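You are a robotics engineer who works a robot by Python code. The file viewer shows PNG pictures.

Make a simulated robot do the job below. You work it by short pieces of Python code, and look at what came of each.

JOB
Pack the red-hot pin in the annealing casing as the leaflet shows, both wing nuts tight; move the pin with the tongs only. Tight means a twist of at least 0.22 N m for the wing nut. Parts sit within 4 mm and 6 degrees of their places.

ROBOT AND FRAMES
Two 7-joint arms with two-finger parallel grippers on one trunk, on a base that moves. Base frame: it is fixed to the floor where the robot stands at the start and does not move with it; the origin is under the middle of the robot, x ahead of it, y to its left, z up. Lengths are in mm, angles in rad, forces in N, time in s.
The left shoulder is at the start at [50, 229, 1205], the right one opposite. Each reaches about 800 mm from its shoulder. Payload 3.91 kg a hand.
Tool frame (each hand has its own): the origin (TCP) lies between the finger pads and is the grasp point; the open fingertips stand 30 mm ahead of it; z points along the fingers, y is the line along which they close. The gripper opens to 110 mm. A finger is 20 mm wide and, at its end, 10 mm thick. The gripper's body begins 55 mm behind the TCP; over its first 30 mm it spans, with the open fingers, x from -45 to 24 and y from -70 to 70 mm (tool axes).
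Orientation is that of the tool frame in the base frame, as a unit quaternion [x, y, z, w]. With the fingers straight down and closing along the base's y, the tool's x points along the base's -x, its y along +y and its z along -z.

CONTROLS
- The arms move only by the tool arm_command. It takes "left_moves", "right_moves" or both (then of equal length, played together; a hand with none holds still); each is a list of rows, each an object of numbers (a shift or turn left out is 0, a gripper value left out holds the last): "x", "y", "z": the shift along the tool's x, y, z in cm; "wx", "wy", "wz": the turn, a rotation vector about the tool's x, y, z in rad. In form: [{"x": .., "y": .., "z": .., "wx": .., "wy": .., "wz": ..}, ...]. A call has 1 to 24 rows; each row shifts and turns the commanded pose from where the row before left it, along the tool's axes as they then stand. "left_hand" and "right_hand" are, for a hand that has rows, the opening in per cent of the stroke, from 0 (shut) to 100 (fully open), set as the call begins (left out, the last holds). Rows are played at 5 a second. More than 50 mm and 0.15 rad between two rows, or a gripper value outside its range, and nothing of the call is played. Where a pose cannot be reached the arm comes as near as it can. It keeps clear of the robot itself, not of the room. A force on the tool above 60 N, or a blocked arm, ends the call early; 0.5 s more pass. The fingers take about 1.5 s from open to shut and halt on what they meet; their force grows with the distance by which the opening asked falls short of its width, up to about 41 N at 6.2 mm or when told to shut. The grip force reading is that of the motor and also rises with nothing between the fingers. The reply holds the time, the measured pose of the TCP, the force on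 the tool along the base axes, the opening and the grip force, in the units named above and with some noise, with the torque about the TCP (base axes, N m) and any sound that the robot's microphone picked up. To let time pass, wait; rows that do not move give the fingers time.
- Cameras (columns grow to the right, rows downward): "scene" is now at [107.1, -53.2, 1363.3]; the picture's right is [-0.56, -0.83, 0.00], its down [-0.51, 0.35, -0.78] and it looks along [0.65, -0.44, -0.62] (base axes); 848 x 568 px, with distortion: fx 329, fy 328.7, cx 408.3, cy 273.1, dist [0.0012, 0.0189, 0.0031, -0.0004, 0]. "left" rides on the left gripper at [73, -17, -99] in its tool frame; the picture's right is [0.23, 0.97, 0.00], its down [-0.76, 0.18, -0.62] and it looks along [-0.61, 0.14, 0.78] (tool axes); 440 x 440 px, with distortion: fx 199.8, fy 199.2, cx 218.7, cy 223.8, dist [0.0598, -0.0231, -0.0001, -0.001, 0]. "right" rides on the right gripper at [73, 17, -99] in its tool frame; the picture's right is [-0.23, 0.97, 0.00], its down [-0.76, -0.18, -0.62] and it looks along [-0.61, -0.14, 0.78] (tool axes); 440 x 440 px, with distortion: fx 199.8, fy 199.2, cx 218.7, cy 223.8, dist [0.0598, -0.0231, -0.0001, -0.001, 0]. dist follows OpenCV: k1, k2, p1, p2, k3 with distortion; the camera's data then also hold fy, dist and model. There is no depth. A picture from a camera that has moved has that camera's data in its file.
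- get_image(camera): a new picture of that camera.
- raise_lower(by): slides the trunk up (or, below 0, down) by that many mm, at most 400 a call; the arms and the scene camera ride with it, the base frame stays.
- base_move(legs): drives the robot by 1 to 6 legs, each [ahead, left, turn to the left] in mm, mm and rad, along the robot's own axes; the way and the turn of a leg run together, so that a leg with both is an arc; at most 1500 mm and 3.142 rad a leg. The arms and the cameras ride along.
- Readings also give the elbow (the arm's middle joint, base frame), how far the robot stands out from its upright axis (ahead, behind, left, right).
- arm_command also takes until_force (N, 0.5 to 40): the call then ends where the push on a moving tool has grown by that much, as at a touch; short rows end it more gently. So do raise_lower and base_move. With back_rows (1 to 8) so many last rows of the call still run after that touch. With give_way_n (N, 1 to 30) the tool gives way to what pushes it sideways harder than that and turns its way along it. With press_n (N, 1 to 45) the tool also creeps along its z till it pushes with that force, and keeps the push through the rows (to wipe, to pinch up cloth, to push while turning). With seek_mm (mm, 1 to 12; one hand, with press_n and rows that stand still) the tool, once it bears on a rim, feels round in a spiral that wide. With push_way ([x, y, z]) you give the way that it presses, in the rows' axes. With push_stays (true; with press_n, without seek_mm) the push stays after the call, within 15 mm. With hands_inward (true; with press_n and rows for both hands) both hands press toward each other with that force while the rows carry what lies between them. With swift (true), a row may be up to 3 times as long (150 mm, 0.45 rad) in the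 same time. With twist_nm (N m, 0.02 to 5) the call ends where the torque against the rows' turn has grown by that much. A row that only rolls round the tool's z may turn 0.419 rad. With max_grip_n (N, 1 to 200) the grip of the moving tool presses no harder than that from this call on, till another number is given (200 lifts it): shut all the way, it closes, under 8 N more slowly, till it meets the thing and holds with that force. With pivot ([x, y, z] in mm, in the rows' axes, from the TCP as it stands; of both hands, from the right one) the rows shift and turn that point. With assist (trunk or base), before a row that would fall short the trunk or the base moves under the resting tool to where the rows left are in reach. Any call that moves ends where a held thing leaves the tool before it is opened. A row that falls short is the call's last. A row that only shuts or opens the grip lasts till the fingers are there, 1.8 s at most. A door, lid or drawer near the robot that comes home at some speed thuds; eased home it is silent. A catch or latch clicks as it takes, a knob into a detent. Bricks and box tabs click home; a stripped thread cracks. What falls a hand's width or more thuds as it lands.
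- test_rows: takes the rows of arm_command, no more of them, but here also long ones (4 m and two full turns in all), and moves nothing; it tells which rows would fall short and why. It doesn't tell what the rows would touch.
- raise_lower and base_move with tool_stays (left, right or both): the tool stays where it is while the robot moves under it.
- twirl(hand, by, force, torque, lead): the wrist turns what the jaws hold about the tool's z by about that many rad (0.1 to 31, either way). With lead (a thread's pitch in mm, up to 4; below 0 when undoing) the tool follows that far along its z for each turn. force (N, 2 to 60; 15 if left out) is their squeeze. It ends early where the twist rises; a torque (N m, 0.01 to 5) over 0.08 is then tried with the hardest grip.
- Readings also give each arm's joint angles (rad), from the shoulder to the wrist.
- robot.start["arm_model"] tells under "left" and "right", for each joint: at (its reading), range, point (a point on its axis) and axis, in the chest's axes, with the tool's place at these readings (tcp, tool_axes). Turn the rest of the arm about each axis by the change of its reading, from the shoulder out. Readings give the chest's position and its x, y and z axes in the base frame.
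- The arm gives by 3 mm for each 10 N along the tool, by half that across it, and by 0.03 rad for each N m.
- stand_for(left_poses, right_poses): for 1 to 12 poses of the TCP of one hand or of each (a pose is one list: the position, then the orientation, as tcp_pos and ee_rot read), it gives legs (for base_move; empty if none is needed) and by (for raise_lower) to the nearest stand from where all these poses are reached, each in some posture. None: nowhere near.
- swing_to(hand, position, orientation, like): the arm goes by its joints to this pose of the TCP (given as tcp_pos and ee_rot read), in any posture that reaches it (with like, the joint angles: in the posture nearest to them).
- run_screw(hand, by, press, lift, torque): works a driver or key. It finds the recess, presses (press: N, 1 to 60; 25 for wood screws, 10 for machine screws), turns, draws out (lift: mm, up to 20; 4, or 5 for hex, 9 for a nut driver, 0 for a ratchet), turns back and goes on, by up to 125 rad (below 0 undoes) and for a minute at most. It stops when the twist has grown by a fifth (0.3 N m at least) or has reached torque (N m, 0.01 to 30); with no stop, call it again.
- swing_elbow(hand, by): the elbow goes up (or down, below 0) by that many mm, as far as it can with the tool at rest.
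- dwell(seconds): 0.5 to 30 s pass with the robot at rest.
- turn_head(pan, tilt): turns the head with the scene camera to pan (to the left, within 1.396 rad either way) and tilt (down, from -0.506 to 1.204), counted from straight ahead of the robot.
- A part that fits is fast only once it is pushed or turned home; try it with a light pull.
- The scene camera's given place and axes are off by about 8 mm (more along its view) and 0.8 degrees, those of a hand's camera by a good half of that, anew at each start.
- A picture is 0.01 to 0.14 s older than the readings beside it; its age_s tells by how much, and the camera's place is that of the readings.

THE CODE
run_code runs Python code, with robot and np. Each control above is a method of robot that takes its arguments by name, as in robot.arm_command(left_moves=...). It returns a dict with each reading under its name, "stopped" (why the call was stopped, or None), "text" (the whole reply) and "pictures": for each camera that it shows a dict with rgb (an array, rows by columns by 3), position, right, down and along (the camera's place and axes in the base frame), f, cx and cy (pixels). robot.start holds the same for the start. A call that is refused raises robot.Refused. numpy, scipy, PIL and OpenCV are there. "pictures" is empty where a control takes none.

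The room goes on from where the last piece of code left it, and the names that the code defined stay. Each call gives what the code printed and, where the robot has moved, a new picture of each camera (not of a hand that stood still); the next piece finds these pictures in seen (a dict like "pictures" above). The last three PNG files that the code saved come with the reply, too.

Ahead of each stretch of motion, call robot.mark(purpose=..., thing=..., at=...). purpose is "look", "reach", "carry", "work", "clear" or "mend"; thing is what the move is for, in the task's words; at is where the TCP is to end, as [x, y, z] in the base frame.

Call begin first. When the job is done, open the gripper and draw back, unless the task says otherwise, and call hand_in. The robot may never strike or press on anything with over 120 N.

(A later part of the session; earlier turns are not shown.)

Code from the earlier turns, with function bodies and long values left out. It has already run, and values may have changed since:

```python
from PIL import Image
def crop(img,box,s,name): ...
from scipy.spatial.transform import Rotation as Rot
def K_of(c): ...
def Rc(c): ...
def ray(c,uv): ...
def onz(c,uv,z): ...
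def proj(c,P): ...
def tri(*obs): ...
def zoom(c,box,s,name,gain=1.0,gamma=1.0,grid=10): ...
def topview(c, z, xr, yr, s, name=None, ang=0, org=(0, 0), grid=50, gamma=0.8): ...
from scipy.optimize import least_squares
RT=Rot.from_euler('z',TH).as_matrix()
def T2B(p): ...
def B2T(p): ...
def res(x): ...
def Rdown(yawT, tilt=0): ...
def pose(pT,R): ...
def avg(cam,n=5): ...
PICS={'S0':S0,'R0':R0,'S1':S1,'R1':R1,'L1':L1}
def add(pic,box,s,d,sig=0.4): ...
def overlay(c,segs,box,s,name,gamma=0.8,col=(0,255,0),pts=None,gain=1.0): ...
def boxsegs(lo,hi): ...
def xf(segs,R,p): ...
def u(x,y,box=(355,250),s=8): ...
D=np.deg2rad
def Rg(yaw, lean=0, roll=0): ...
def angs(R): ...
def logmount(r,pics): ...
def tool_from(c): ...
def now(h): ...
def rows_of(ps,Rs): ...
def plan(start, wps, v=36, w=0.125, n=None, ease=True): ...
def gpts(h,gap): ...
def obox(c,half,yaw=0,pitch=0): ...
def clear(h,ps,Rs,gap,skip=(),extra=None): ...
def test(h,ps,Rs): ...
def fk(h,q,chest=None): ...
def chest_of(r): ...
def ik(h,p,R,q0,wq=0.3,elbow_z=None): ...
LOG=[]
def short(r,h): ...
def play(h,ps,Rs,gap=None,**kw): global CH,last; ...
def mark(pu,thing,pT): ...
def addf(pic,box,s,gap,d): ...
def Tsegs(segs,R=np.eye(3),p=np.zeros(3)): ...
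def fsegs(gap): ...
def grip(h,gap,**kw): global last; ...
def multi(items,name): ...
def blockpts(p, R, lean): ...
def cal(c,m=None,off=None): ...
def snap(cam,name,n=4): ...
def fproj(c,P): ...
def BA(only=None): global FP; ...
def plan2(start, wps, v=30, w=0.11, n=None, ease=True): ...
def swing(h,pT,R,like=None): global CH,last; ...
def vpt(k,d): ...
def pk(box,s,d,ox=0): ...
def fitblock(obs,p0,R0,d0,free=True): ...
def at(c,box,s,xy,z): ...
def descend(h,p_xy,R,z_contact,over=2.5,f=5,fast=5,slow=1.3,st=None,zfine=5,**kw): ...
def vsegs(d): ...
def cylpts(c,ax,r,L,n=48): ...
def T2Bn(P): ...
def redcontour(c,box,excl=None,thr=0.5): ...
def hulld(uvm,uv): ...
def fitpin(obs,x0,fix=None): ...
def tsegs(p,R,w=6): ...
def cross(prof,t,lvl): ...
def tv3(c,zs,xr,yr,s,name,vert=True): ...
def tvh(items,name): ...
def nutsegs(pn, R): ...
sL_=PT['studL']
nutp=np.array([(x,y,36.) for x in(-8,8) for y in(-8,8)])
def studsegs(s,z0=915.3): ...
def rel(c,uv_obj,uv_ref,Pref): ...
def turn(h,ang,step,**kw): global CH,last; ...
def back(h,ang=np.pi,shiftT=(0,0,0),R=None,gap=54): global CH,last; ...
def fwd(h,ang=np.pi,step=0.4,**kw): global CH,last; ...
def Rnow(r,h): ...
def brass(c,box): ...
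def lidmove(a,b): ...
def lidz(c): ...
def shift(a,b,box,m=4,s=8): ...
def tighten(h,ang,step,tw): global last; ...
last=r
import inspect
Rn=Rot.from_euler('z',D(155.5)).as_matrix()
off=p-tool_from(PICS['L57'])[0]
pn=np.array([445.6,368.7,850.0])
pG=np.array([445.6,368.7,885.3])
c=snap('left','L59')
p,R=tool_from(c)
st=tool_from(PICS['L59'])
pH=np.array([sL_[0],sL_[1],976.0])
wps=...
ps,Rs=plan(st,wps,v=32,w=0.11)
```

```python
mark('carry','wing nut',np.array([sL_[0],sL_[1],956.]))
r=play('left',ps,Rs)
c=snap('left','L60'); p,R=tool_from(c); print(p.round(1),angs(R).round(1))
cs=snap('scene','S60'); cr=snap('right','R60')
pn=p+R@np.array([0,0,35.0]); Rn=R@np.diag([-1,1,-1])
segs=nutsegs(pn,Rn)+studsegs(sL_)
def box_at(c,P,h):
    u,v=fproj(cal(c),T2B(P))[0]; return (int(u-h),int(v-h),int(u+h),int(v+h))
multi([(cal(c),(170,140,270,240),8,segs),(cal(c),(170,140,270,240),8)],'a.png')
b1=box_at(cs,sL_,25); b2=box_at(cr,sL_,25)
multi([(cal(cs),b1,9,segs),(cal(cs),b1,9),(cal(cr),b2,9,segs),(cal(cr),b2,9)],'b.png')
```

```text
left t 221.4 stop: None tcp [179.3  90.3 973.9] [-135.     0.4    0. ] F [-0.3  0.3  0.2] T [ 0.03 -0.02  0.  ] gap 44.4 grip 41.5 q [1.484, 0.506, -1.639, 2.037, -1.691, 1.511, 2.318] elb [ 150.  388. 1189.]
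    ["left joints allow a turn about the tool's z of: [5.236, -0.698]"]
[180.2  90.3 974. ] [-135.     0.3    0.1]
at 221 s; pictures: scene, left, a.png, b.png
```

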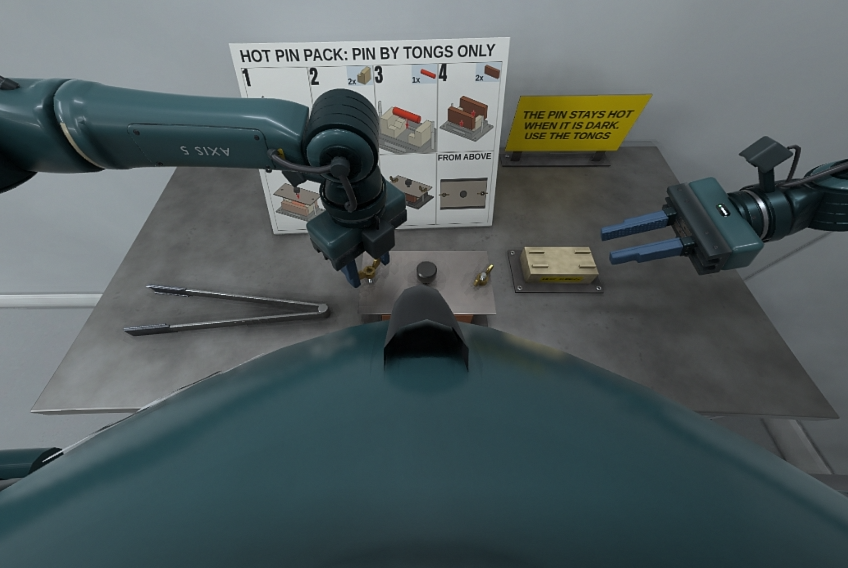

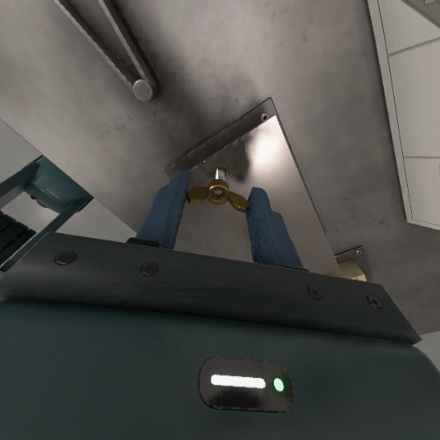

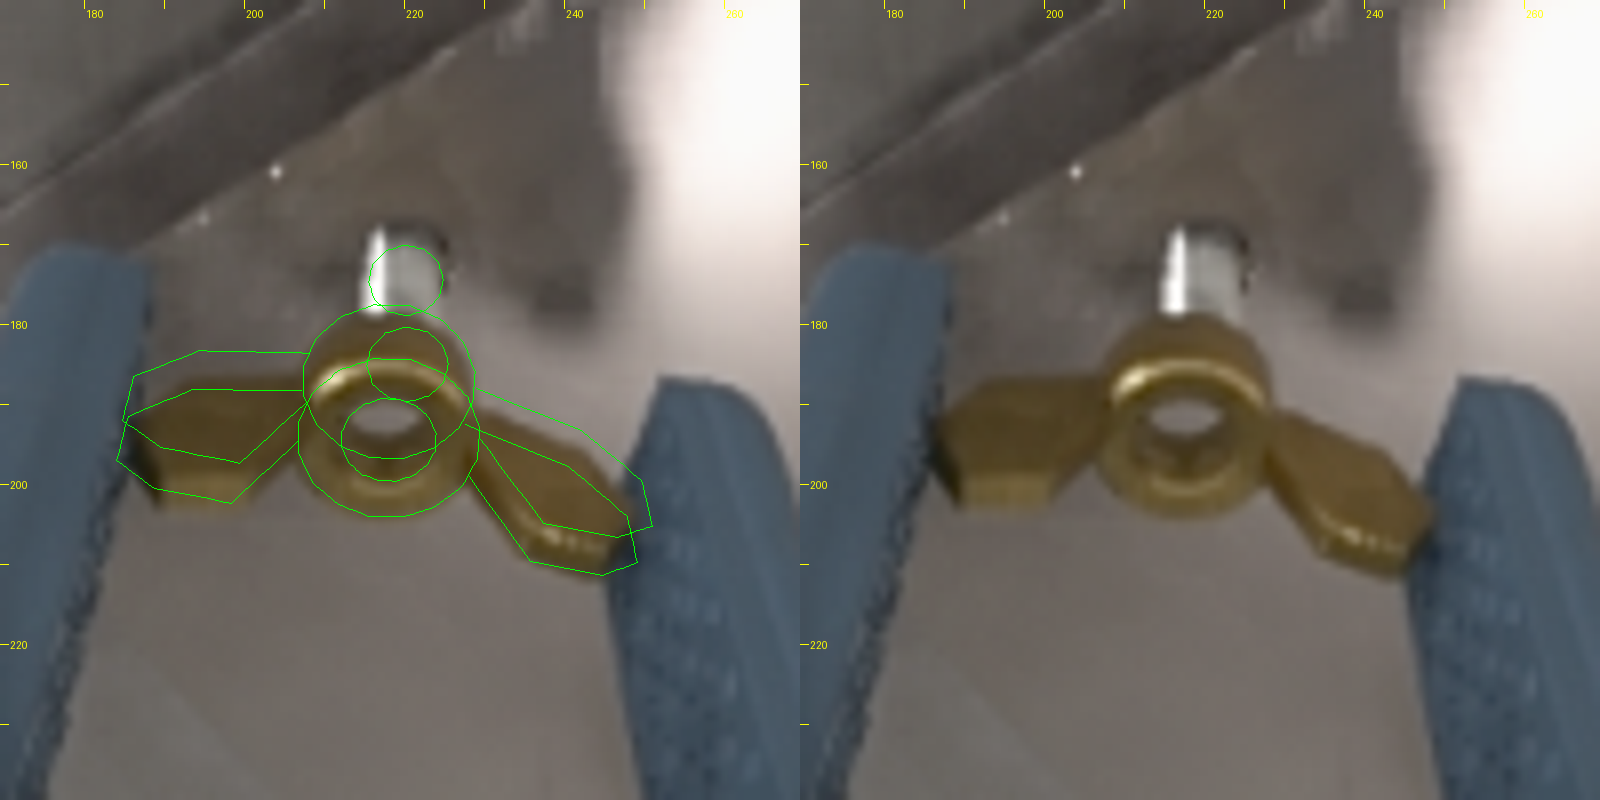

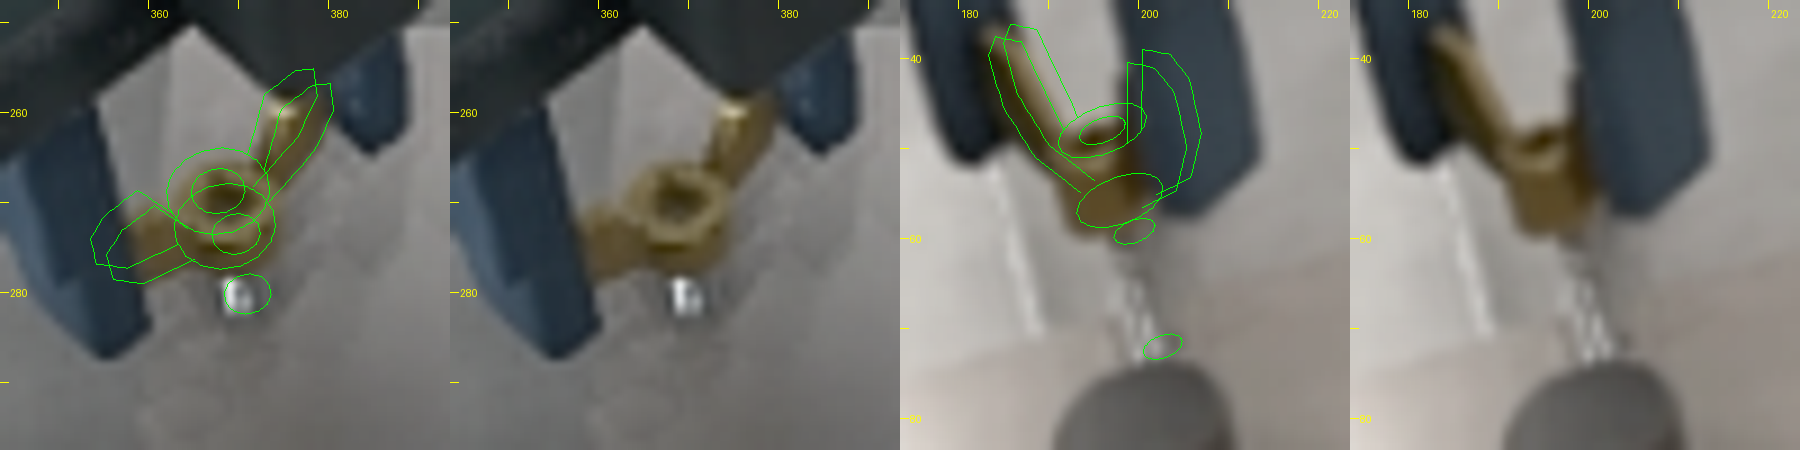

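```python
prev=[r_['pictures']['scene'] for r_ in LOG[-4:] if 'scene' in r_['pictures']]
print(len(prev))
sp=dict(prev[-2],cam='scene')
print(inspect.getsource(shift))
for box in [(414,257,432,284),(472,260,496,290),(314,302,332,318),(520,244,600,285)]:
    print(box,shift(sp,cs,box))
multi([(cal(sp),(354,258,386,290),14),(cal(cs),(354,258,386,290),14),(cal(cr),(182,42,214,78),13)],'b.png')
multi([(cal(c),(200,160,240,210),18)],'a.png')
print([k for k in PICS][-12:])
```

```text
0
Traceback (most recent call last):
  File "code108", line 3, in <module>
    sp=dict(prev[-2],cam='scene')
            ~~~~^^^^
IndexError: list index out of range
at 221 s; pictures: none, as the robot has not moved
```

```python
print([k for k in PICS][-22:])
sn=[k for k in PICS if PICS[k]['cam']=='scene'][-6:]; print(sn)
for k in sn[:-1]:
    print(k,[shift(PICS[k],cs,box).round(2).tolist() for box in [(414,257,432,284),(314,302,332,318),(520,244,600,285)]])
sp=PICS[sn[-2]]
multi([(cal(sp),(354,258,386,290),14),(cal(cs),(354,258,386,290),14),(cal(cr),(182,42,214,78),13)],'b.png')
multi([(cal(c),(200,160,240,210),18)],'a.png')
```

```text
['S50', 'L51', 'R51', 'S51', 'L52', 'R52', 'S52', 'L53', 'R53', 'S53', 'L54', 'R54', 'S54', 'S55', 'S56', 'L56', 'L57', 'L58', 'L59', 'L60', 'S60', 'R60']
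['S52', 'S53', 'S54', 'S55', 'S56', 'S60']
S52 [[-0.12, 1.88], [0.62, 1.5], [-4.0, 1.62]]
S53 [[0.0, 0.25], [0.12, 0.25], [-4.0, 0.38]]
S54 [[-0.12, 0.25], [0.0, 0.25], [0.0, 0.25]]
S55 [[-0.25, 0.5], [0.12, 0.25], [-0.62, 0.5]]
S56 [[-0.12, 0.25], [0.12, 0.25], [0.0, 0.25]]
at 221 s; pictures: b.png, a.png
```

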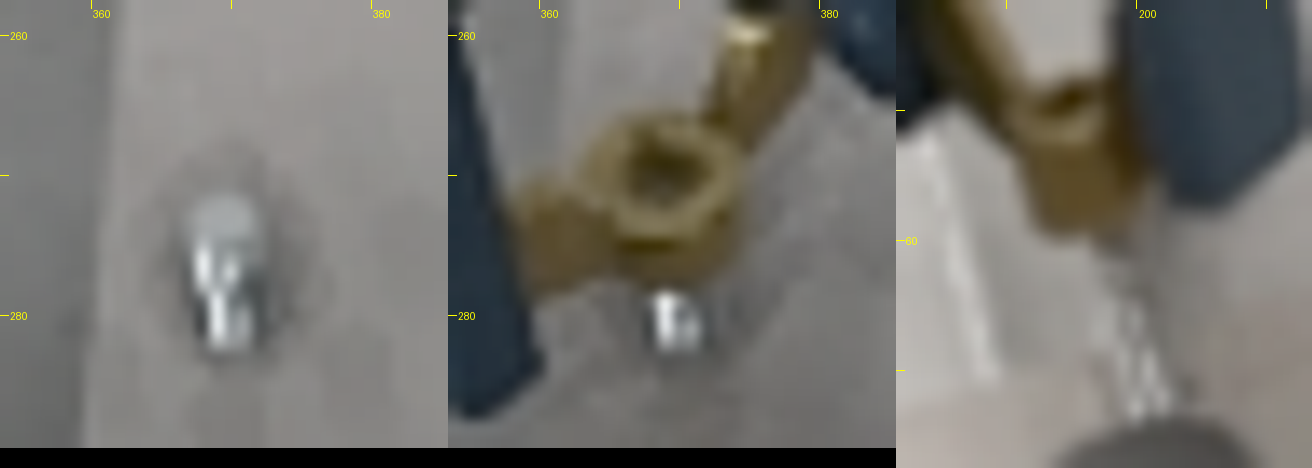

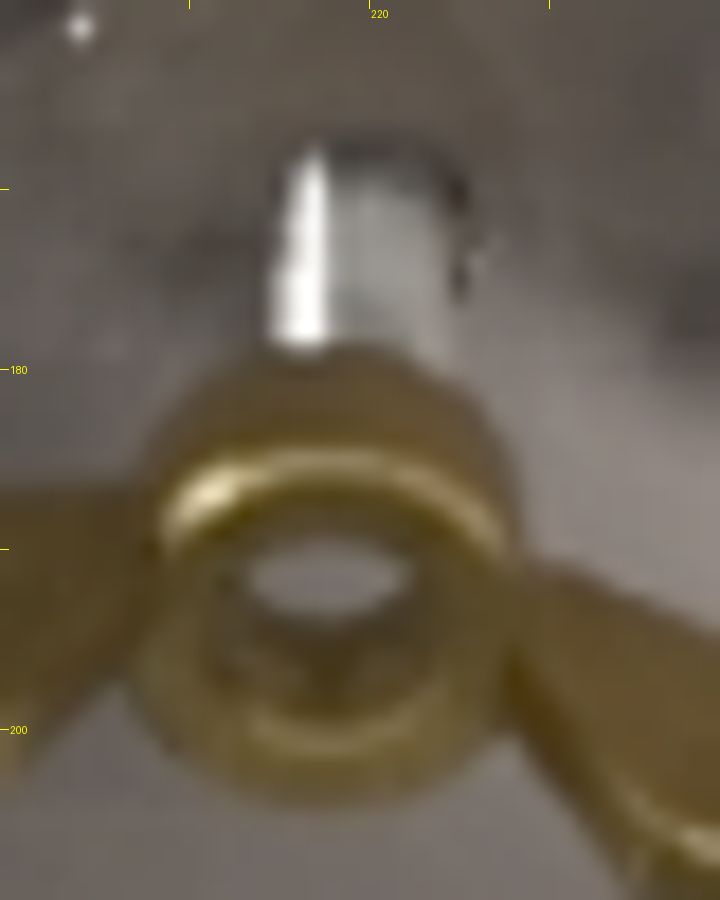

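```python
ntop=p+R@np.array([0,0,24.5])
H=934.4-915.3
def resid(d):
    s=ntop+d; o=[]
    for cc,uvn,obs in [(c,(217.4,194.9),[((219.6,172.5),-H,0.3)]),(cs,(368.7,269.9),[((369.3,273.5),0,0.3)]),(cr,(195.2,49.3),[((197.7,60.0),0,0.6)])]:
        a=np.array(uvn)-fproj(cal(cc),T2B(ntop))[0]
        for uv,dz,sg in obs: o+=list((fproj(cal(cc),T2B(s+[0,0,dz]))[0]+a-np.array(uv))/sg)
    return np.array(o)
s=least_squares(resid,np.array([0,0,-15.])); print(s.x.round(2),s.fun.round(2),np.sqrt(np.diag(np.linalg.inv(s.jac.T@s.jac))).round(2))
dN=s.x
# nut centre in the tool frame
Pn=B2T(onz(cal(c),np.array([217.4,194.9]),ntop[2])); print('nut in tool',(R.T@(Pn-p)).round(2))
for r_ in LOG[-60:]:
    if 'left_tcp_pos' in r_ and 176<r_['time_s']<212: print(r_['time_s'],B2T(r_['left_tcp_pos']).round(1),r_['left_joint angles'][6],r_['left_finger_gap'],(RT.T@np.array(r_['left_wrist_force'])).round(1),(RT.T@np.array(r_['left_wrist_torque'])).round(2),r_['stopped'])
```

```text
[  2.62   0.85 -14.54] [-0.25  0.24  0.12  0.88  2.71 -1.25] [0.23 0.24 0.46]
nut in tool [-0.36 -0.43 24.5 ]
177.7 [182.1 -78.6 952.2] 0.347 54.6 [ 0.4 -0.4 -0.2] [-0.01 -0.    0.01] None
181.9 [181.7 -78.6 951.7] -2.794 44.4 [-2.8 -0.6  0.5] [-0.05  0.03 -0.02] None
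184.6 [182.1 -78.7 951.8] 0.346 54.4 [ 0.7 -0.7 -0.8] [-0.02 -0.01  0.03] None
189.0 [181.8 -77.8 952. ] -2.798 44.4 [-3.2  0.3  0.1] [-0.   -0.07  0.02] None
191.8 [181.6 -77.7 951. ] 0.346 54.3 [ 1.  -0.8  0.9] [-0.    0.03 -0.01] None
196.7 [183.5 -79.2 950.8] -2.794 44.7 [ 1.2 -3.6  0.2] [ 0.03 -0.07  0.02] None
199.4 [182.5 -78.7 951.7] 0.346 54.4 [-0.   0.3 -0.3] [ 0.01 -0.01 -0.01] None
201.8 [182.6 -78.6 951.5] -0.838 44.4 [-0.2  0.1  0.3] [-0.01  0.02 -0.04] stopped in row 8 (left hand): the torque grew by the amount asked; the commanded pose is now the measured one
204.1 [182.6 -78.6 951.5] -0.915 44.4 [ 2.3 -0.8  1. ] [0.   0.04 0.08] None
208.8 [182.6 -78.6 951.4] -1.312 44.4 [-0.7  0.6 -0.1] [0.01 0.03 0.09] None
210.4 [182.5 -78.7 951.6] -0.654 58.6 [ 0.  -1.1 -0.7] [-0.01 -0.01  0.03] None
at 221 s; pictures: none, as the robot has not moved
```

```python
cr=snap('right','R60',12); cs=snap('scene','S60',12)
def resid(d):
    s=ntop+d; o=[]
    for cc,uvn,obs in [(c,(217.4,194.9),[((219.6,173.6),-H,np.array([0.3,0.9]))]),(cs,(368.7,269.9),[((369.3,273.5),0,0.3)]),(cr,(195.2,49.3),[((197.7,60.0),0,np.array([0.5,0.7]))])]:
        a=np.array(uvn)-fproj(cal(cc),T2B(ntop))[0]
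        for uv,dz,sg in obs: o+=list((fproj(cal(cc),T2B(s+[0,0,dz]))[0]+a-np.array(uv))/sg)
    return np.array(o)
s=least_squares(resid,np.array([0,0,-15.])); print(s.x.round(2),s.fun.round(2),np.sqrt(np.diag(np.linalg.inv(s.jac.T@s.jac))).round(2))
dN=s.x
def anch(cc,uvn):
    k=dict(cal(cc)); a=np.array(uvn)-fproj(k,T2B(ntop))[0]; k['cx']+=a[0]; k['cy']+=a[1]; return k
S_=ntop+dN
segs=nutsegs(pn,Rn)+studsegs(S_,S_[2]-H)+Tsegs([(S_+[sx,0,0],S_+[sx,0,-H]) for sx in(-4,4)])
multi([(anch(cr,(195.2,49.3)),(182,40,214,78),20,segs),(cal(cr),(182,40,214,78),20)],'b.png')
multi([(anch(cs,(368.7,269.9)),(354,258,386,290),20,segs),(anch(c,(217.4,194.9)),(200,160,240,210),14,segs)],'a.png')
```

```text
[  2.21   0.4  -13.63] [-0.67  0.11  0.84  0.58  2.5  -1.69] [0.3  0.36 0.62]
at 221 s; pictures: b.png, a.png
```

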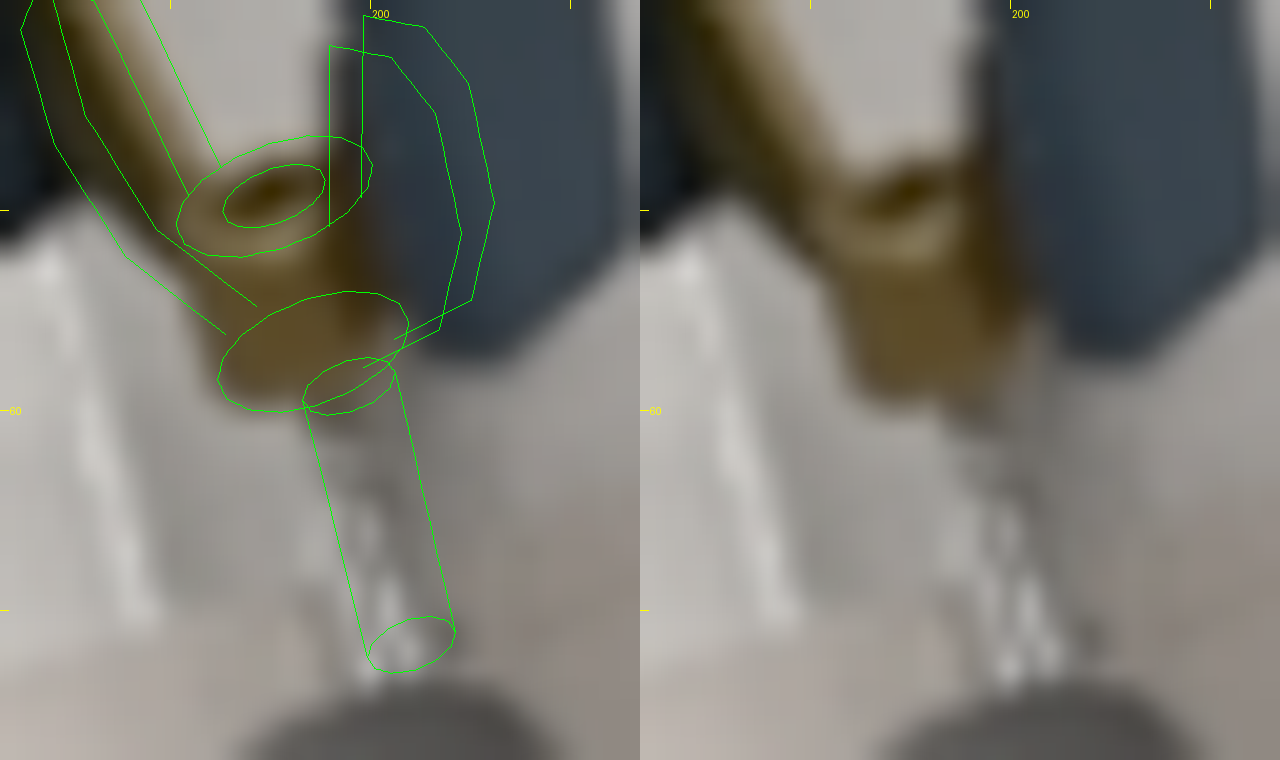

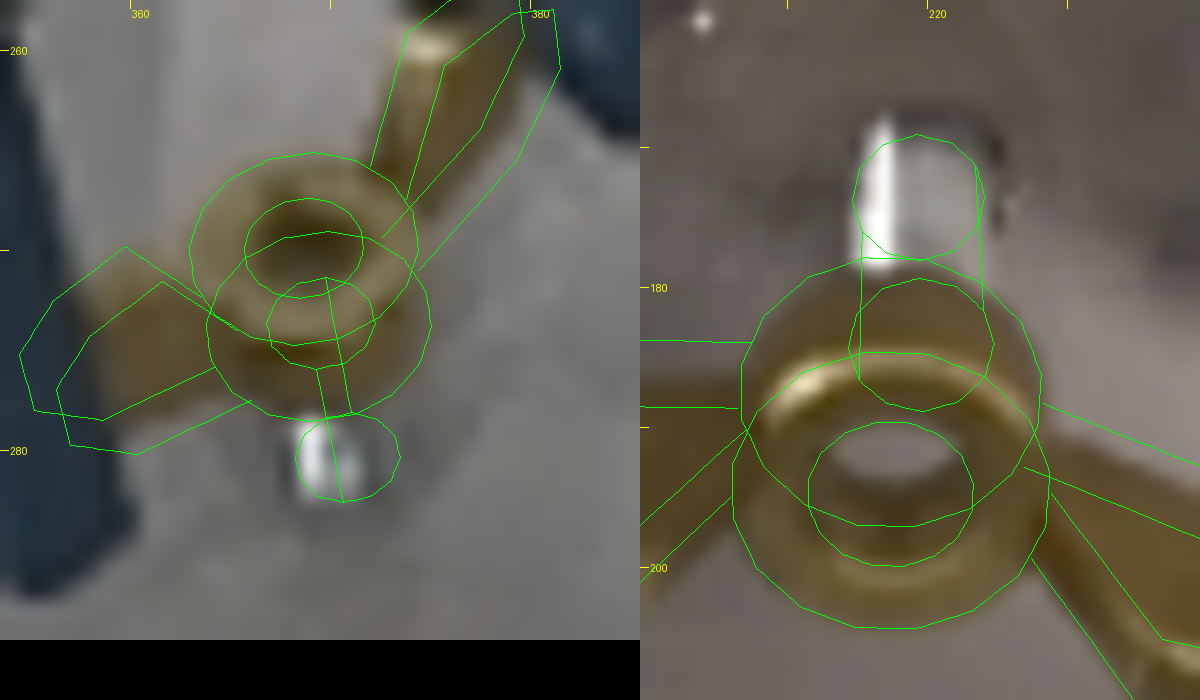

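```python
tgt=p[:2]+np.array([1.9,0.4])
R2=Rg(225,0)
ps=[p,np.r_[tgt,p[2]-1.0]]+[np.r_[tgt,z] for z in np.r_[p[2]-np.array([2.5,4,5.5,8,11,14,16.5,18,19.5,21,22.5])]]
Rs=[R]+[R2]*(len(ps)-1)
r=play('left',ps,Rs,until_force=3.5)
c=snap('left','L61'); p,R=tool_from(c); print(p.round(1),angs(R).round(1))
cs=snap('scene','S61'); cr=snap('right','R61')
multi([(cal(c),(180,155,260,235),8),(cal(cs),(350,255,390,295),14),(cal(cr),(180,40,220,80),14)],'a.png')
```

```text
left t 223.9 stop: stopped in row 10 (left hand): the force on the tool changed by as much as was asked; the commanded pose now lies on the row's line, as far along as the tool got tcp [181.9  89.6 957.2] [-135.     0.    -0.4] F [-0.2  0.1 -0.3] T [ 0.03 -0.03 -0.02] gap 44.4 grip 40.9 q [1.449, 0.51, -1.66, 2.021, -1.735, 1.48, 2.304] elb [ 148.  388. 1179.]
    ["left joints allow a turn about the tool's z of: [5.236, -0.698]", "stopped in row 10 (left hand): the force on the tool changed by as much as was asked; the commanded pose now lies on the row's line, as far along as the tool got"]
[181.3  90.1 957.1] [-135.    -0.2   -0.3]
at 224 s; pictures: scene, left, a.png
```

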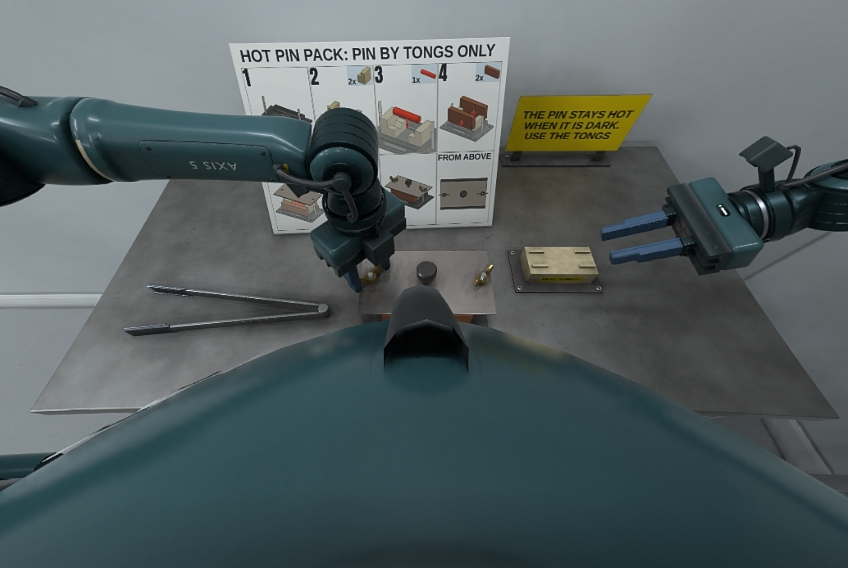

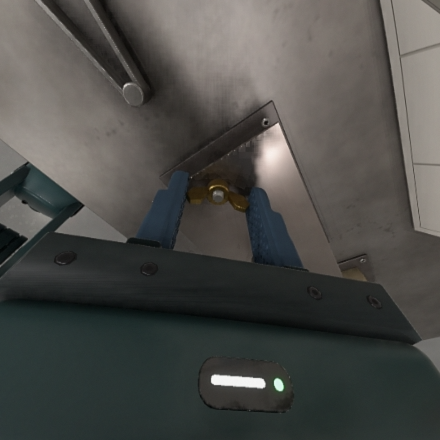

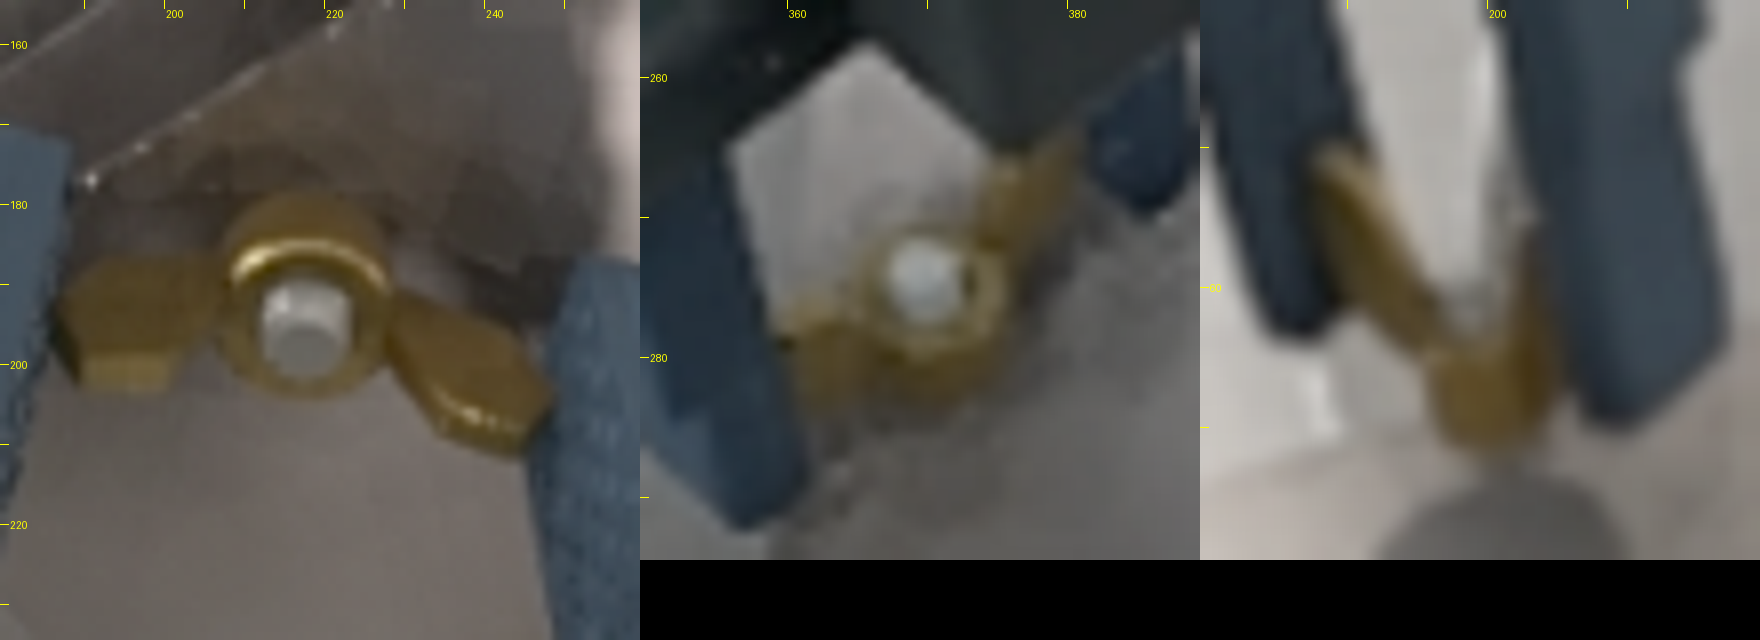

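```python
mark('work','wing nut',np.array([181.7,89.6,951.5]))
r=turn('left',5.15,0.3,press_n=3,twist_nm=0.14,pivot=[-0.3,0,30])
c=snap('left','L62'); p,R=tool_from(c); print(p.round(1),angs(R).round(1))
cs=snap('scene','S62'); cr=snap('right','R62')
multi([(cal(c),(180,155,260,235),8),(cal(cs),(350,255,390,295),14),(cal(cr),(180,40,220,80),14)],'a.png')
```

```text
left t 228.0 stop: None tcp [180.7  90.9 955.5] [-70.3  -0.   -0. ] F [-3.6  0.3  1.8] T [ 0.13 -0.07  0.  ] gap 44.4 grip 40.9 q [1.566, 0.494, -1.789, 2.019, -1.672, 1.374, -2.834] elb [ 149.  380. 1206.]
    ["left joints allow a turn about the tool's z of: [0.175, -5.934]"]
[179.4  90.9 954.8] [-70.2  -0.1   0. ]
at 228 s; pictures: scene, left, a.png
```

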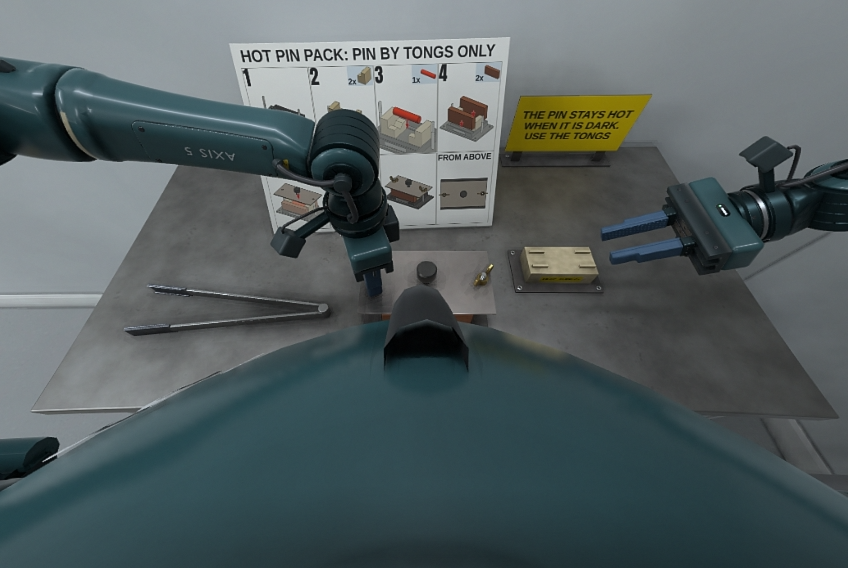

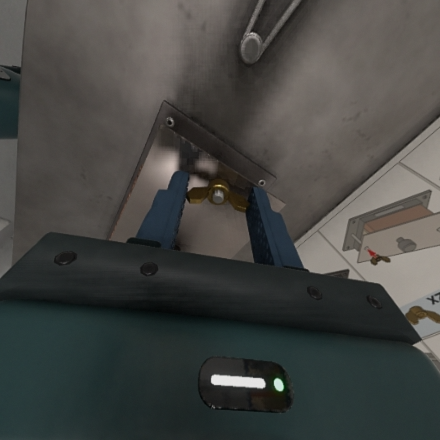

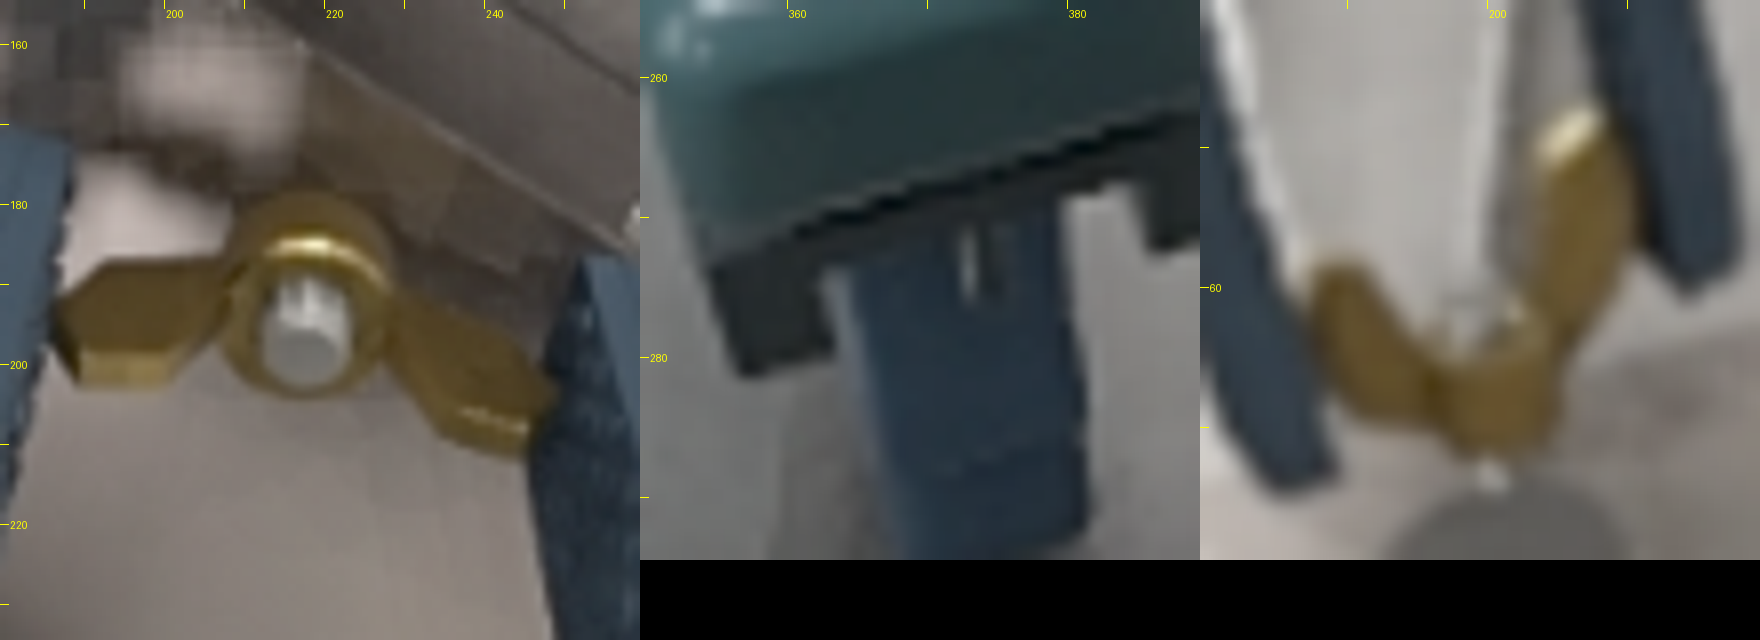

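```python
tot=5.15
for k in range(5):
    back('left',shiftT=((-0.4,0,-0.3) if k==0 else (0,0,-0.7)),R=Rnow(last,'left'))
    r=fwd('left',step=0.4,twist_nm=0.12)
    if r['stopped']: break
    tot+=np.pi
print(tot)
c=snap('left','L63'); p,R=tool_from(c); print(p.round(1),angs(R).round(1))
cs=snap('scene','S63'); cr=snap('right','R63')
multi([(cal(c),(180,155,260,235),8),(cal(cr),(180,40,220,80),14)],'a.png')
```

```text
left t 233.6 stop: None tcp [180.5  90.8 953.9] [-70.3  -0.2   0.1] F [ 0.3 -4.8 -0.1] T [ 0.02 -0.01  0.01] gap 44.2 grip 40.8 q [1.545, 0.492, -1.782, 2.018, -1.693, 1.374, -2.834] elb [ 152.  387. 1203.]
    ["left joints allow a turn about the tool's z of: [0.175, -5.934]"]
left t 239.4 stop: None tcp [181.3  88.8 954.4] [-70.4  -0.3  -0. ] F [-0.4 -4.2  0. ] T [ 0.04 -0.05  0.03] gap 44.4 grip 41.4 q [1.527, 0.494, -1.772, 2.016, -1.705, 1.384, -2.836] elb [ 153.  384. 1200.]
    ["left joints allow a turn about the tool's z of: [0.175, -5.934]"]
left t 245.0 stop: None tcp [181.8  88.9 952.5] [-70.4  -0.2   0.1] F [-0.7 -4.7 -0.2] T [0.01 0.   0.05] gap 44.4 grip 40.9 q [1.515, 0.494, -1.766, 2.012, -1.714, 1.389, -2.836] elb [ 149.  383. 1197.]
    ["left joints allow a turn about the tool's z of: [0.175, -5.934]"]
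left t 250.9 stop: None tcp [181.1  88.  952.3] [-70.5  -0.5  -0. ] F [-1.1 -4.6 -0.3] T [0.03 0.01 0.01] gap 44.4 grip 41.0 q [1.499, 0.494, -1.766, 2.009, -1.733, 1.384, -2.838] elb [ 148.  384. 1201.]
    ["left joints allow a turn about the tool's z of: [0.175, -5.934]"]
left t 256.5 stop: None tcp [181.3  89.2 951.1] [-70.6  -0.4  -0.1] F [-0.5 -4.4 -0.6] T [ 0.01 -0.01  0.04] gap 44.6 grip 40.9 q [1.508, 0.492, -1.77, 2.011, -1.724, 1.382, -2.838] elb [ 148.  385. 1199.]
    ["left joints allow a turn about the tool's z of: [0.175, -6.109]"]
20.857963267948964
[181.6  89.2 950.3] [-70.5  -0.3  -0.2]
at 256 s; pictures: scene, left, a.png
```

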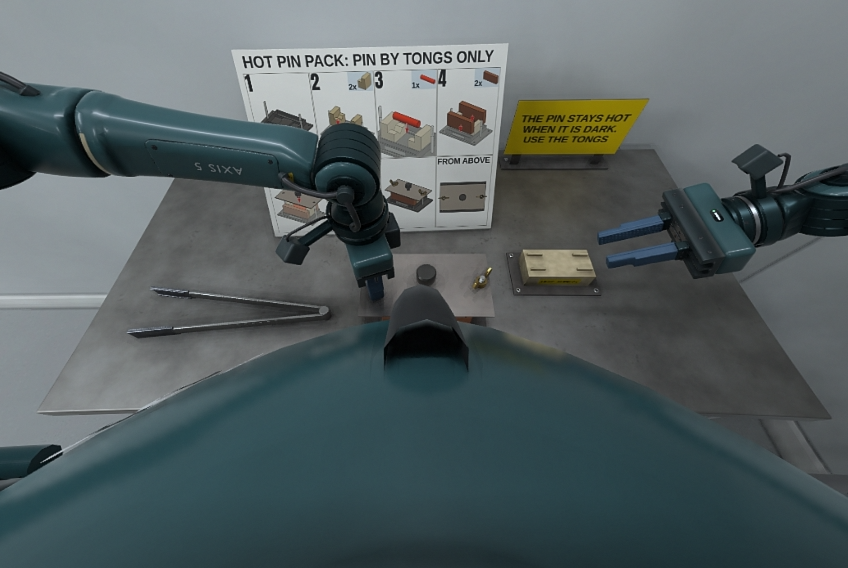

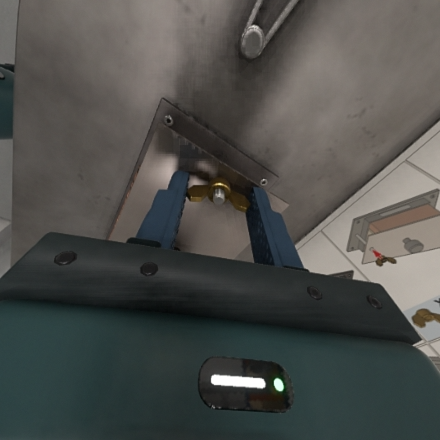

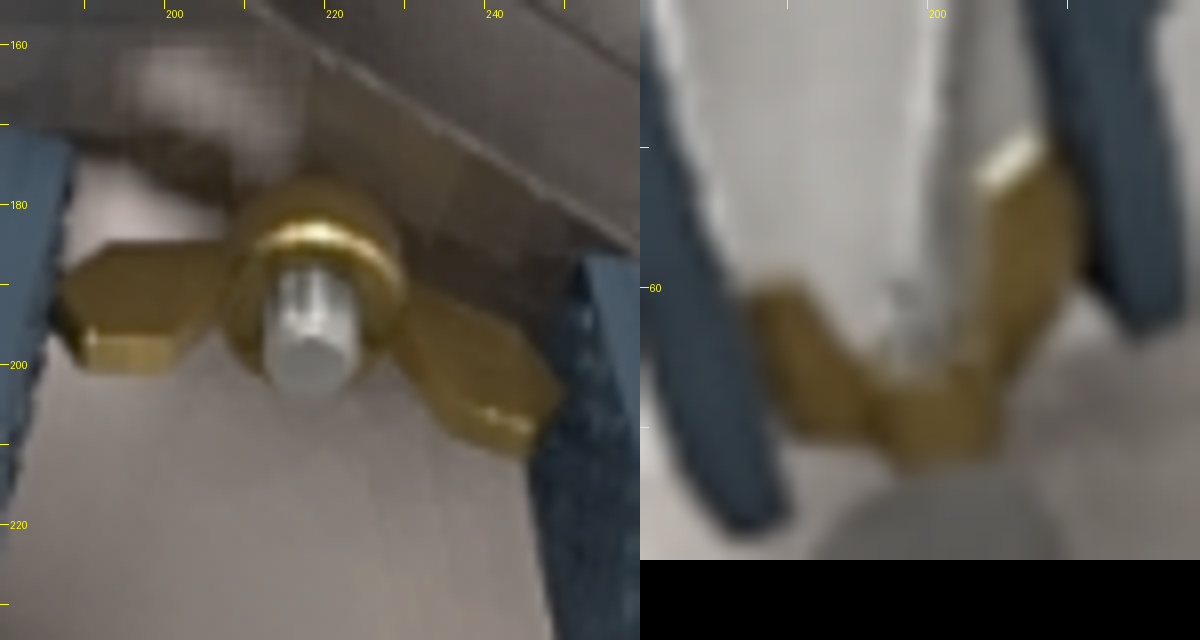

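```python
for k in range(2):
    back('left',shiftT=((0,-0.5,-0.5) if k==0 else (0,0,-0.3)),R=Rnow(last,'left'))
    r=fwd('left',step=(0.3 if k==0 else 0.2),twist_nm=0.10)
    if r['stopped']: break
    tot+=np.pi
print(tot)
c=snap('left','L64'); p,R=tool_from(c); print(p.round(1),angs(R).round(1))
cs=snap('scene','S64'); cr=snap('right','R64')
multi([(cal(c),(180,155,260,235),8),(cal(cr),(180,40,220,80),14)],'a.png')
```

```text
left t 262.6 stop: None tcp [181.9  89.6 949.3] [-70.2  -0.1   0.1] F [-0.3 -2.1  0.2] T [0.02 0.03 0.  ] gap 44.4 grip 40.9 q [1.508, 0.492, -1.768, 2.009, -1.719, 1.388, -2.836] elb [ 150.  382. 1197.]
    ["left joints allow a turn about the tool's z of: [0.175, -5.934]"]
left t 267.9 stop: stopped in row 8 (left hand): the torque grew by the amount asked; the commanded pose is now the measured one tcp [181.4  90.1 951. ] [38.6  0.2  0.1] F [-0.6  0.5 -0.4] T [ 0.03 -0.03 -0.06] gap 44.7 grip 41.2 q [1.41, 0.506, -1.658, 2.009, -1.768, 1.478, -0.955] elb [ 143.  387. 1173.]
    ["left joints allow a turn about the tool's z of: [2.094, -4.189]", 'stopped in row 8 (left hand): the torque grew by the amount asked; the commanded pose is now the measured one']
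23.999555921538757
[180.5  89.1 951.8] [38.6  0.2  0.1]
at 268 s; pictures: scene, left, a.png
```

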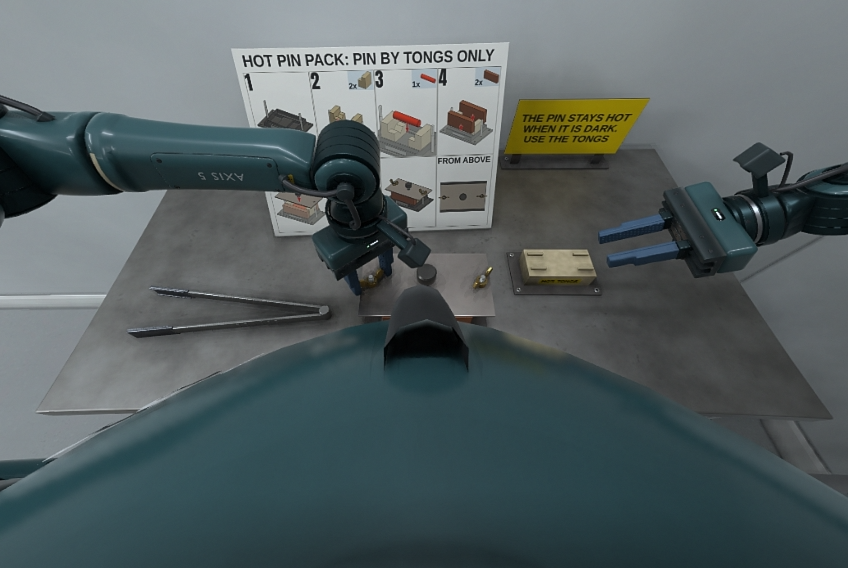

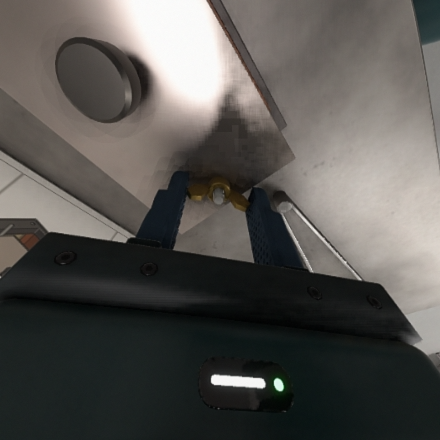

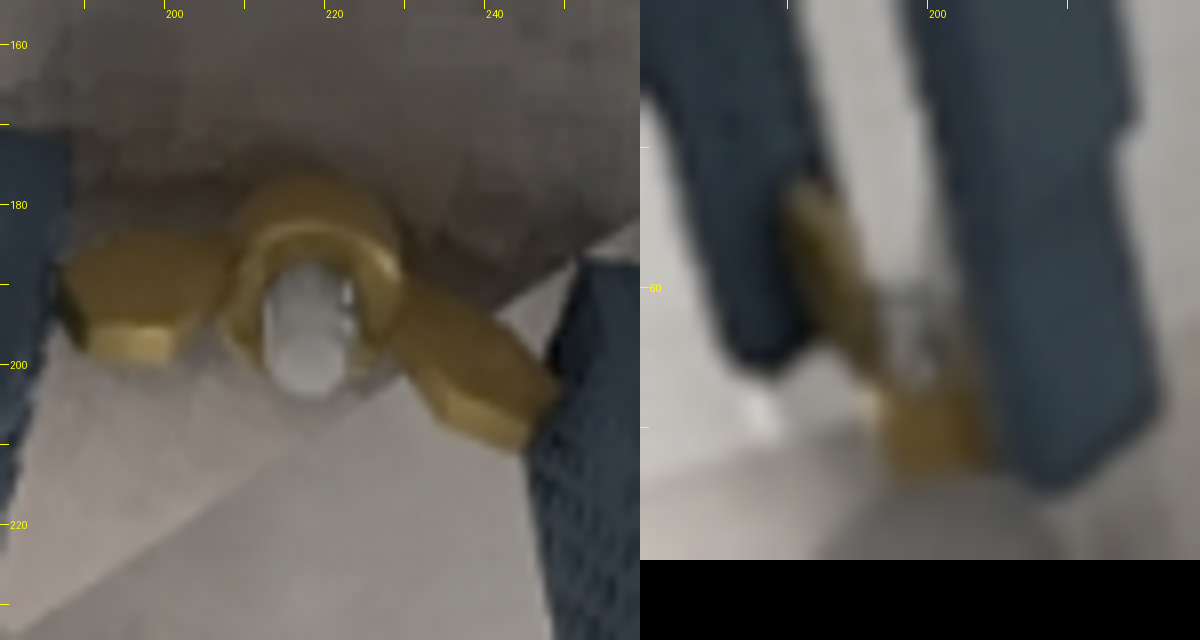

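```python
r=tighten('left',0.30,0.02,0.30)
print(r['text'])
c=snap('left','L65'); cs=snap('scene','S65')
print(lidz(cs))
multi([(cal(PICS['L64']),(180,155,260,235),8),(cal(c),(180,155,260,235),8)],'a.png')
```

```text
left t 271.6 stop: None tcp [181.4  89.9 950.9] [21.6  0.2  0.1] F [ 0.2 -3.6 -0.1] T [-0.01  0.07  0.12] gap 44.7 grip 41.2 q [1.424, 0.506, -1.672, 2.007, -1.759, 1.466, -1.25] elb [ 145.  388. 1173.]
    ["left joints allow a turn about the tool's z of: [1.745, -4.363]"]
time_s: 271.6
left_tcp_pos: [613.2, -364.3, 950.9]
left_ee_rot: [0.015, 1.0, -0.001, -0.002]
left_wrist_force: [-1.2, -3.4, -0.1]
left_mean force: [-1.18, -3.02, -0.14]
left_wrist_torque: [0.02, 0.07, 0.12]
left_finger_gap: 44.7
left_gripper_force: 41.2
left_joint angles: [1.424, 0.506, -1.672, 2.007, -1.759, 1.466, -1.25]
left_elbow: [697.6, -76.4, 1173.0]
right_tcp_pos: [490.4, -697.2, 995.6]
right_ee_rot: [0.701, 0.466, 0.451, -0.297]
right_wrist_force: [0.3, -0.6, 0.2]
right_mean force: [-0.17, -0.08, -0.18]
right_wrist_torque: [-0.05, 0.02, 0.01]
right_finger_gap: 29.4
right_gripper_force: 0.0
right_joint angles: [1.265, 1.417, -1.686, 1.721, -0.419, 1.122, -1.84]
right_elbow: [146.9, -812.6, 1195.1]
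left joints allow a turn about the tool's z of: [1.745, -4.363]
trunk travel left (down, up): [-439.0, 64.0]
robot x, y, heading: [253.0, -279.3, -0.407]
stands out: [436.0, 295.0, 420.0, 589.0]
chest position: [255.2, -281.5, 1218.7]
chest axes: [[0.9193, -0.3935, 0.0], [0.3935, 0.9193, 0.0004], [-0.0001, -0.0003, 1.0]]
head pan, tilt: [0.0, 1.002]
[[3.13, 0.35], [-2.72, -8.44], [0.24, -0.39], [0.22, 0.02], [0.24, -0.52]]
at 272 s; pictures: scene, left, a.png
```

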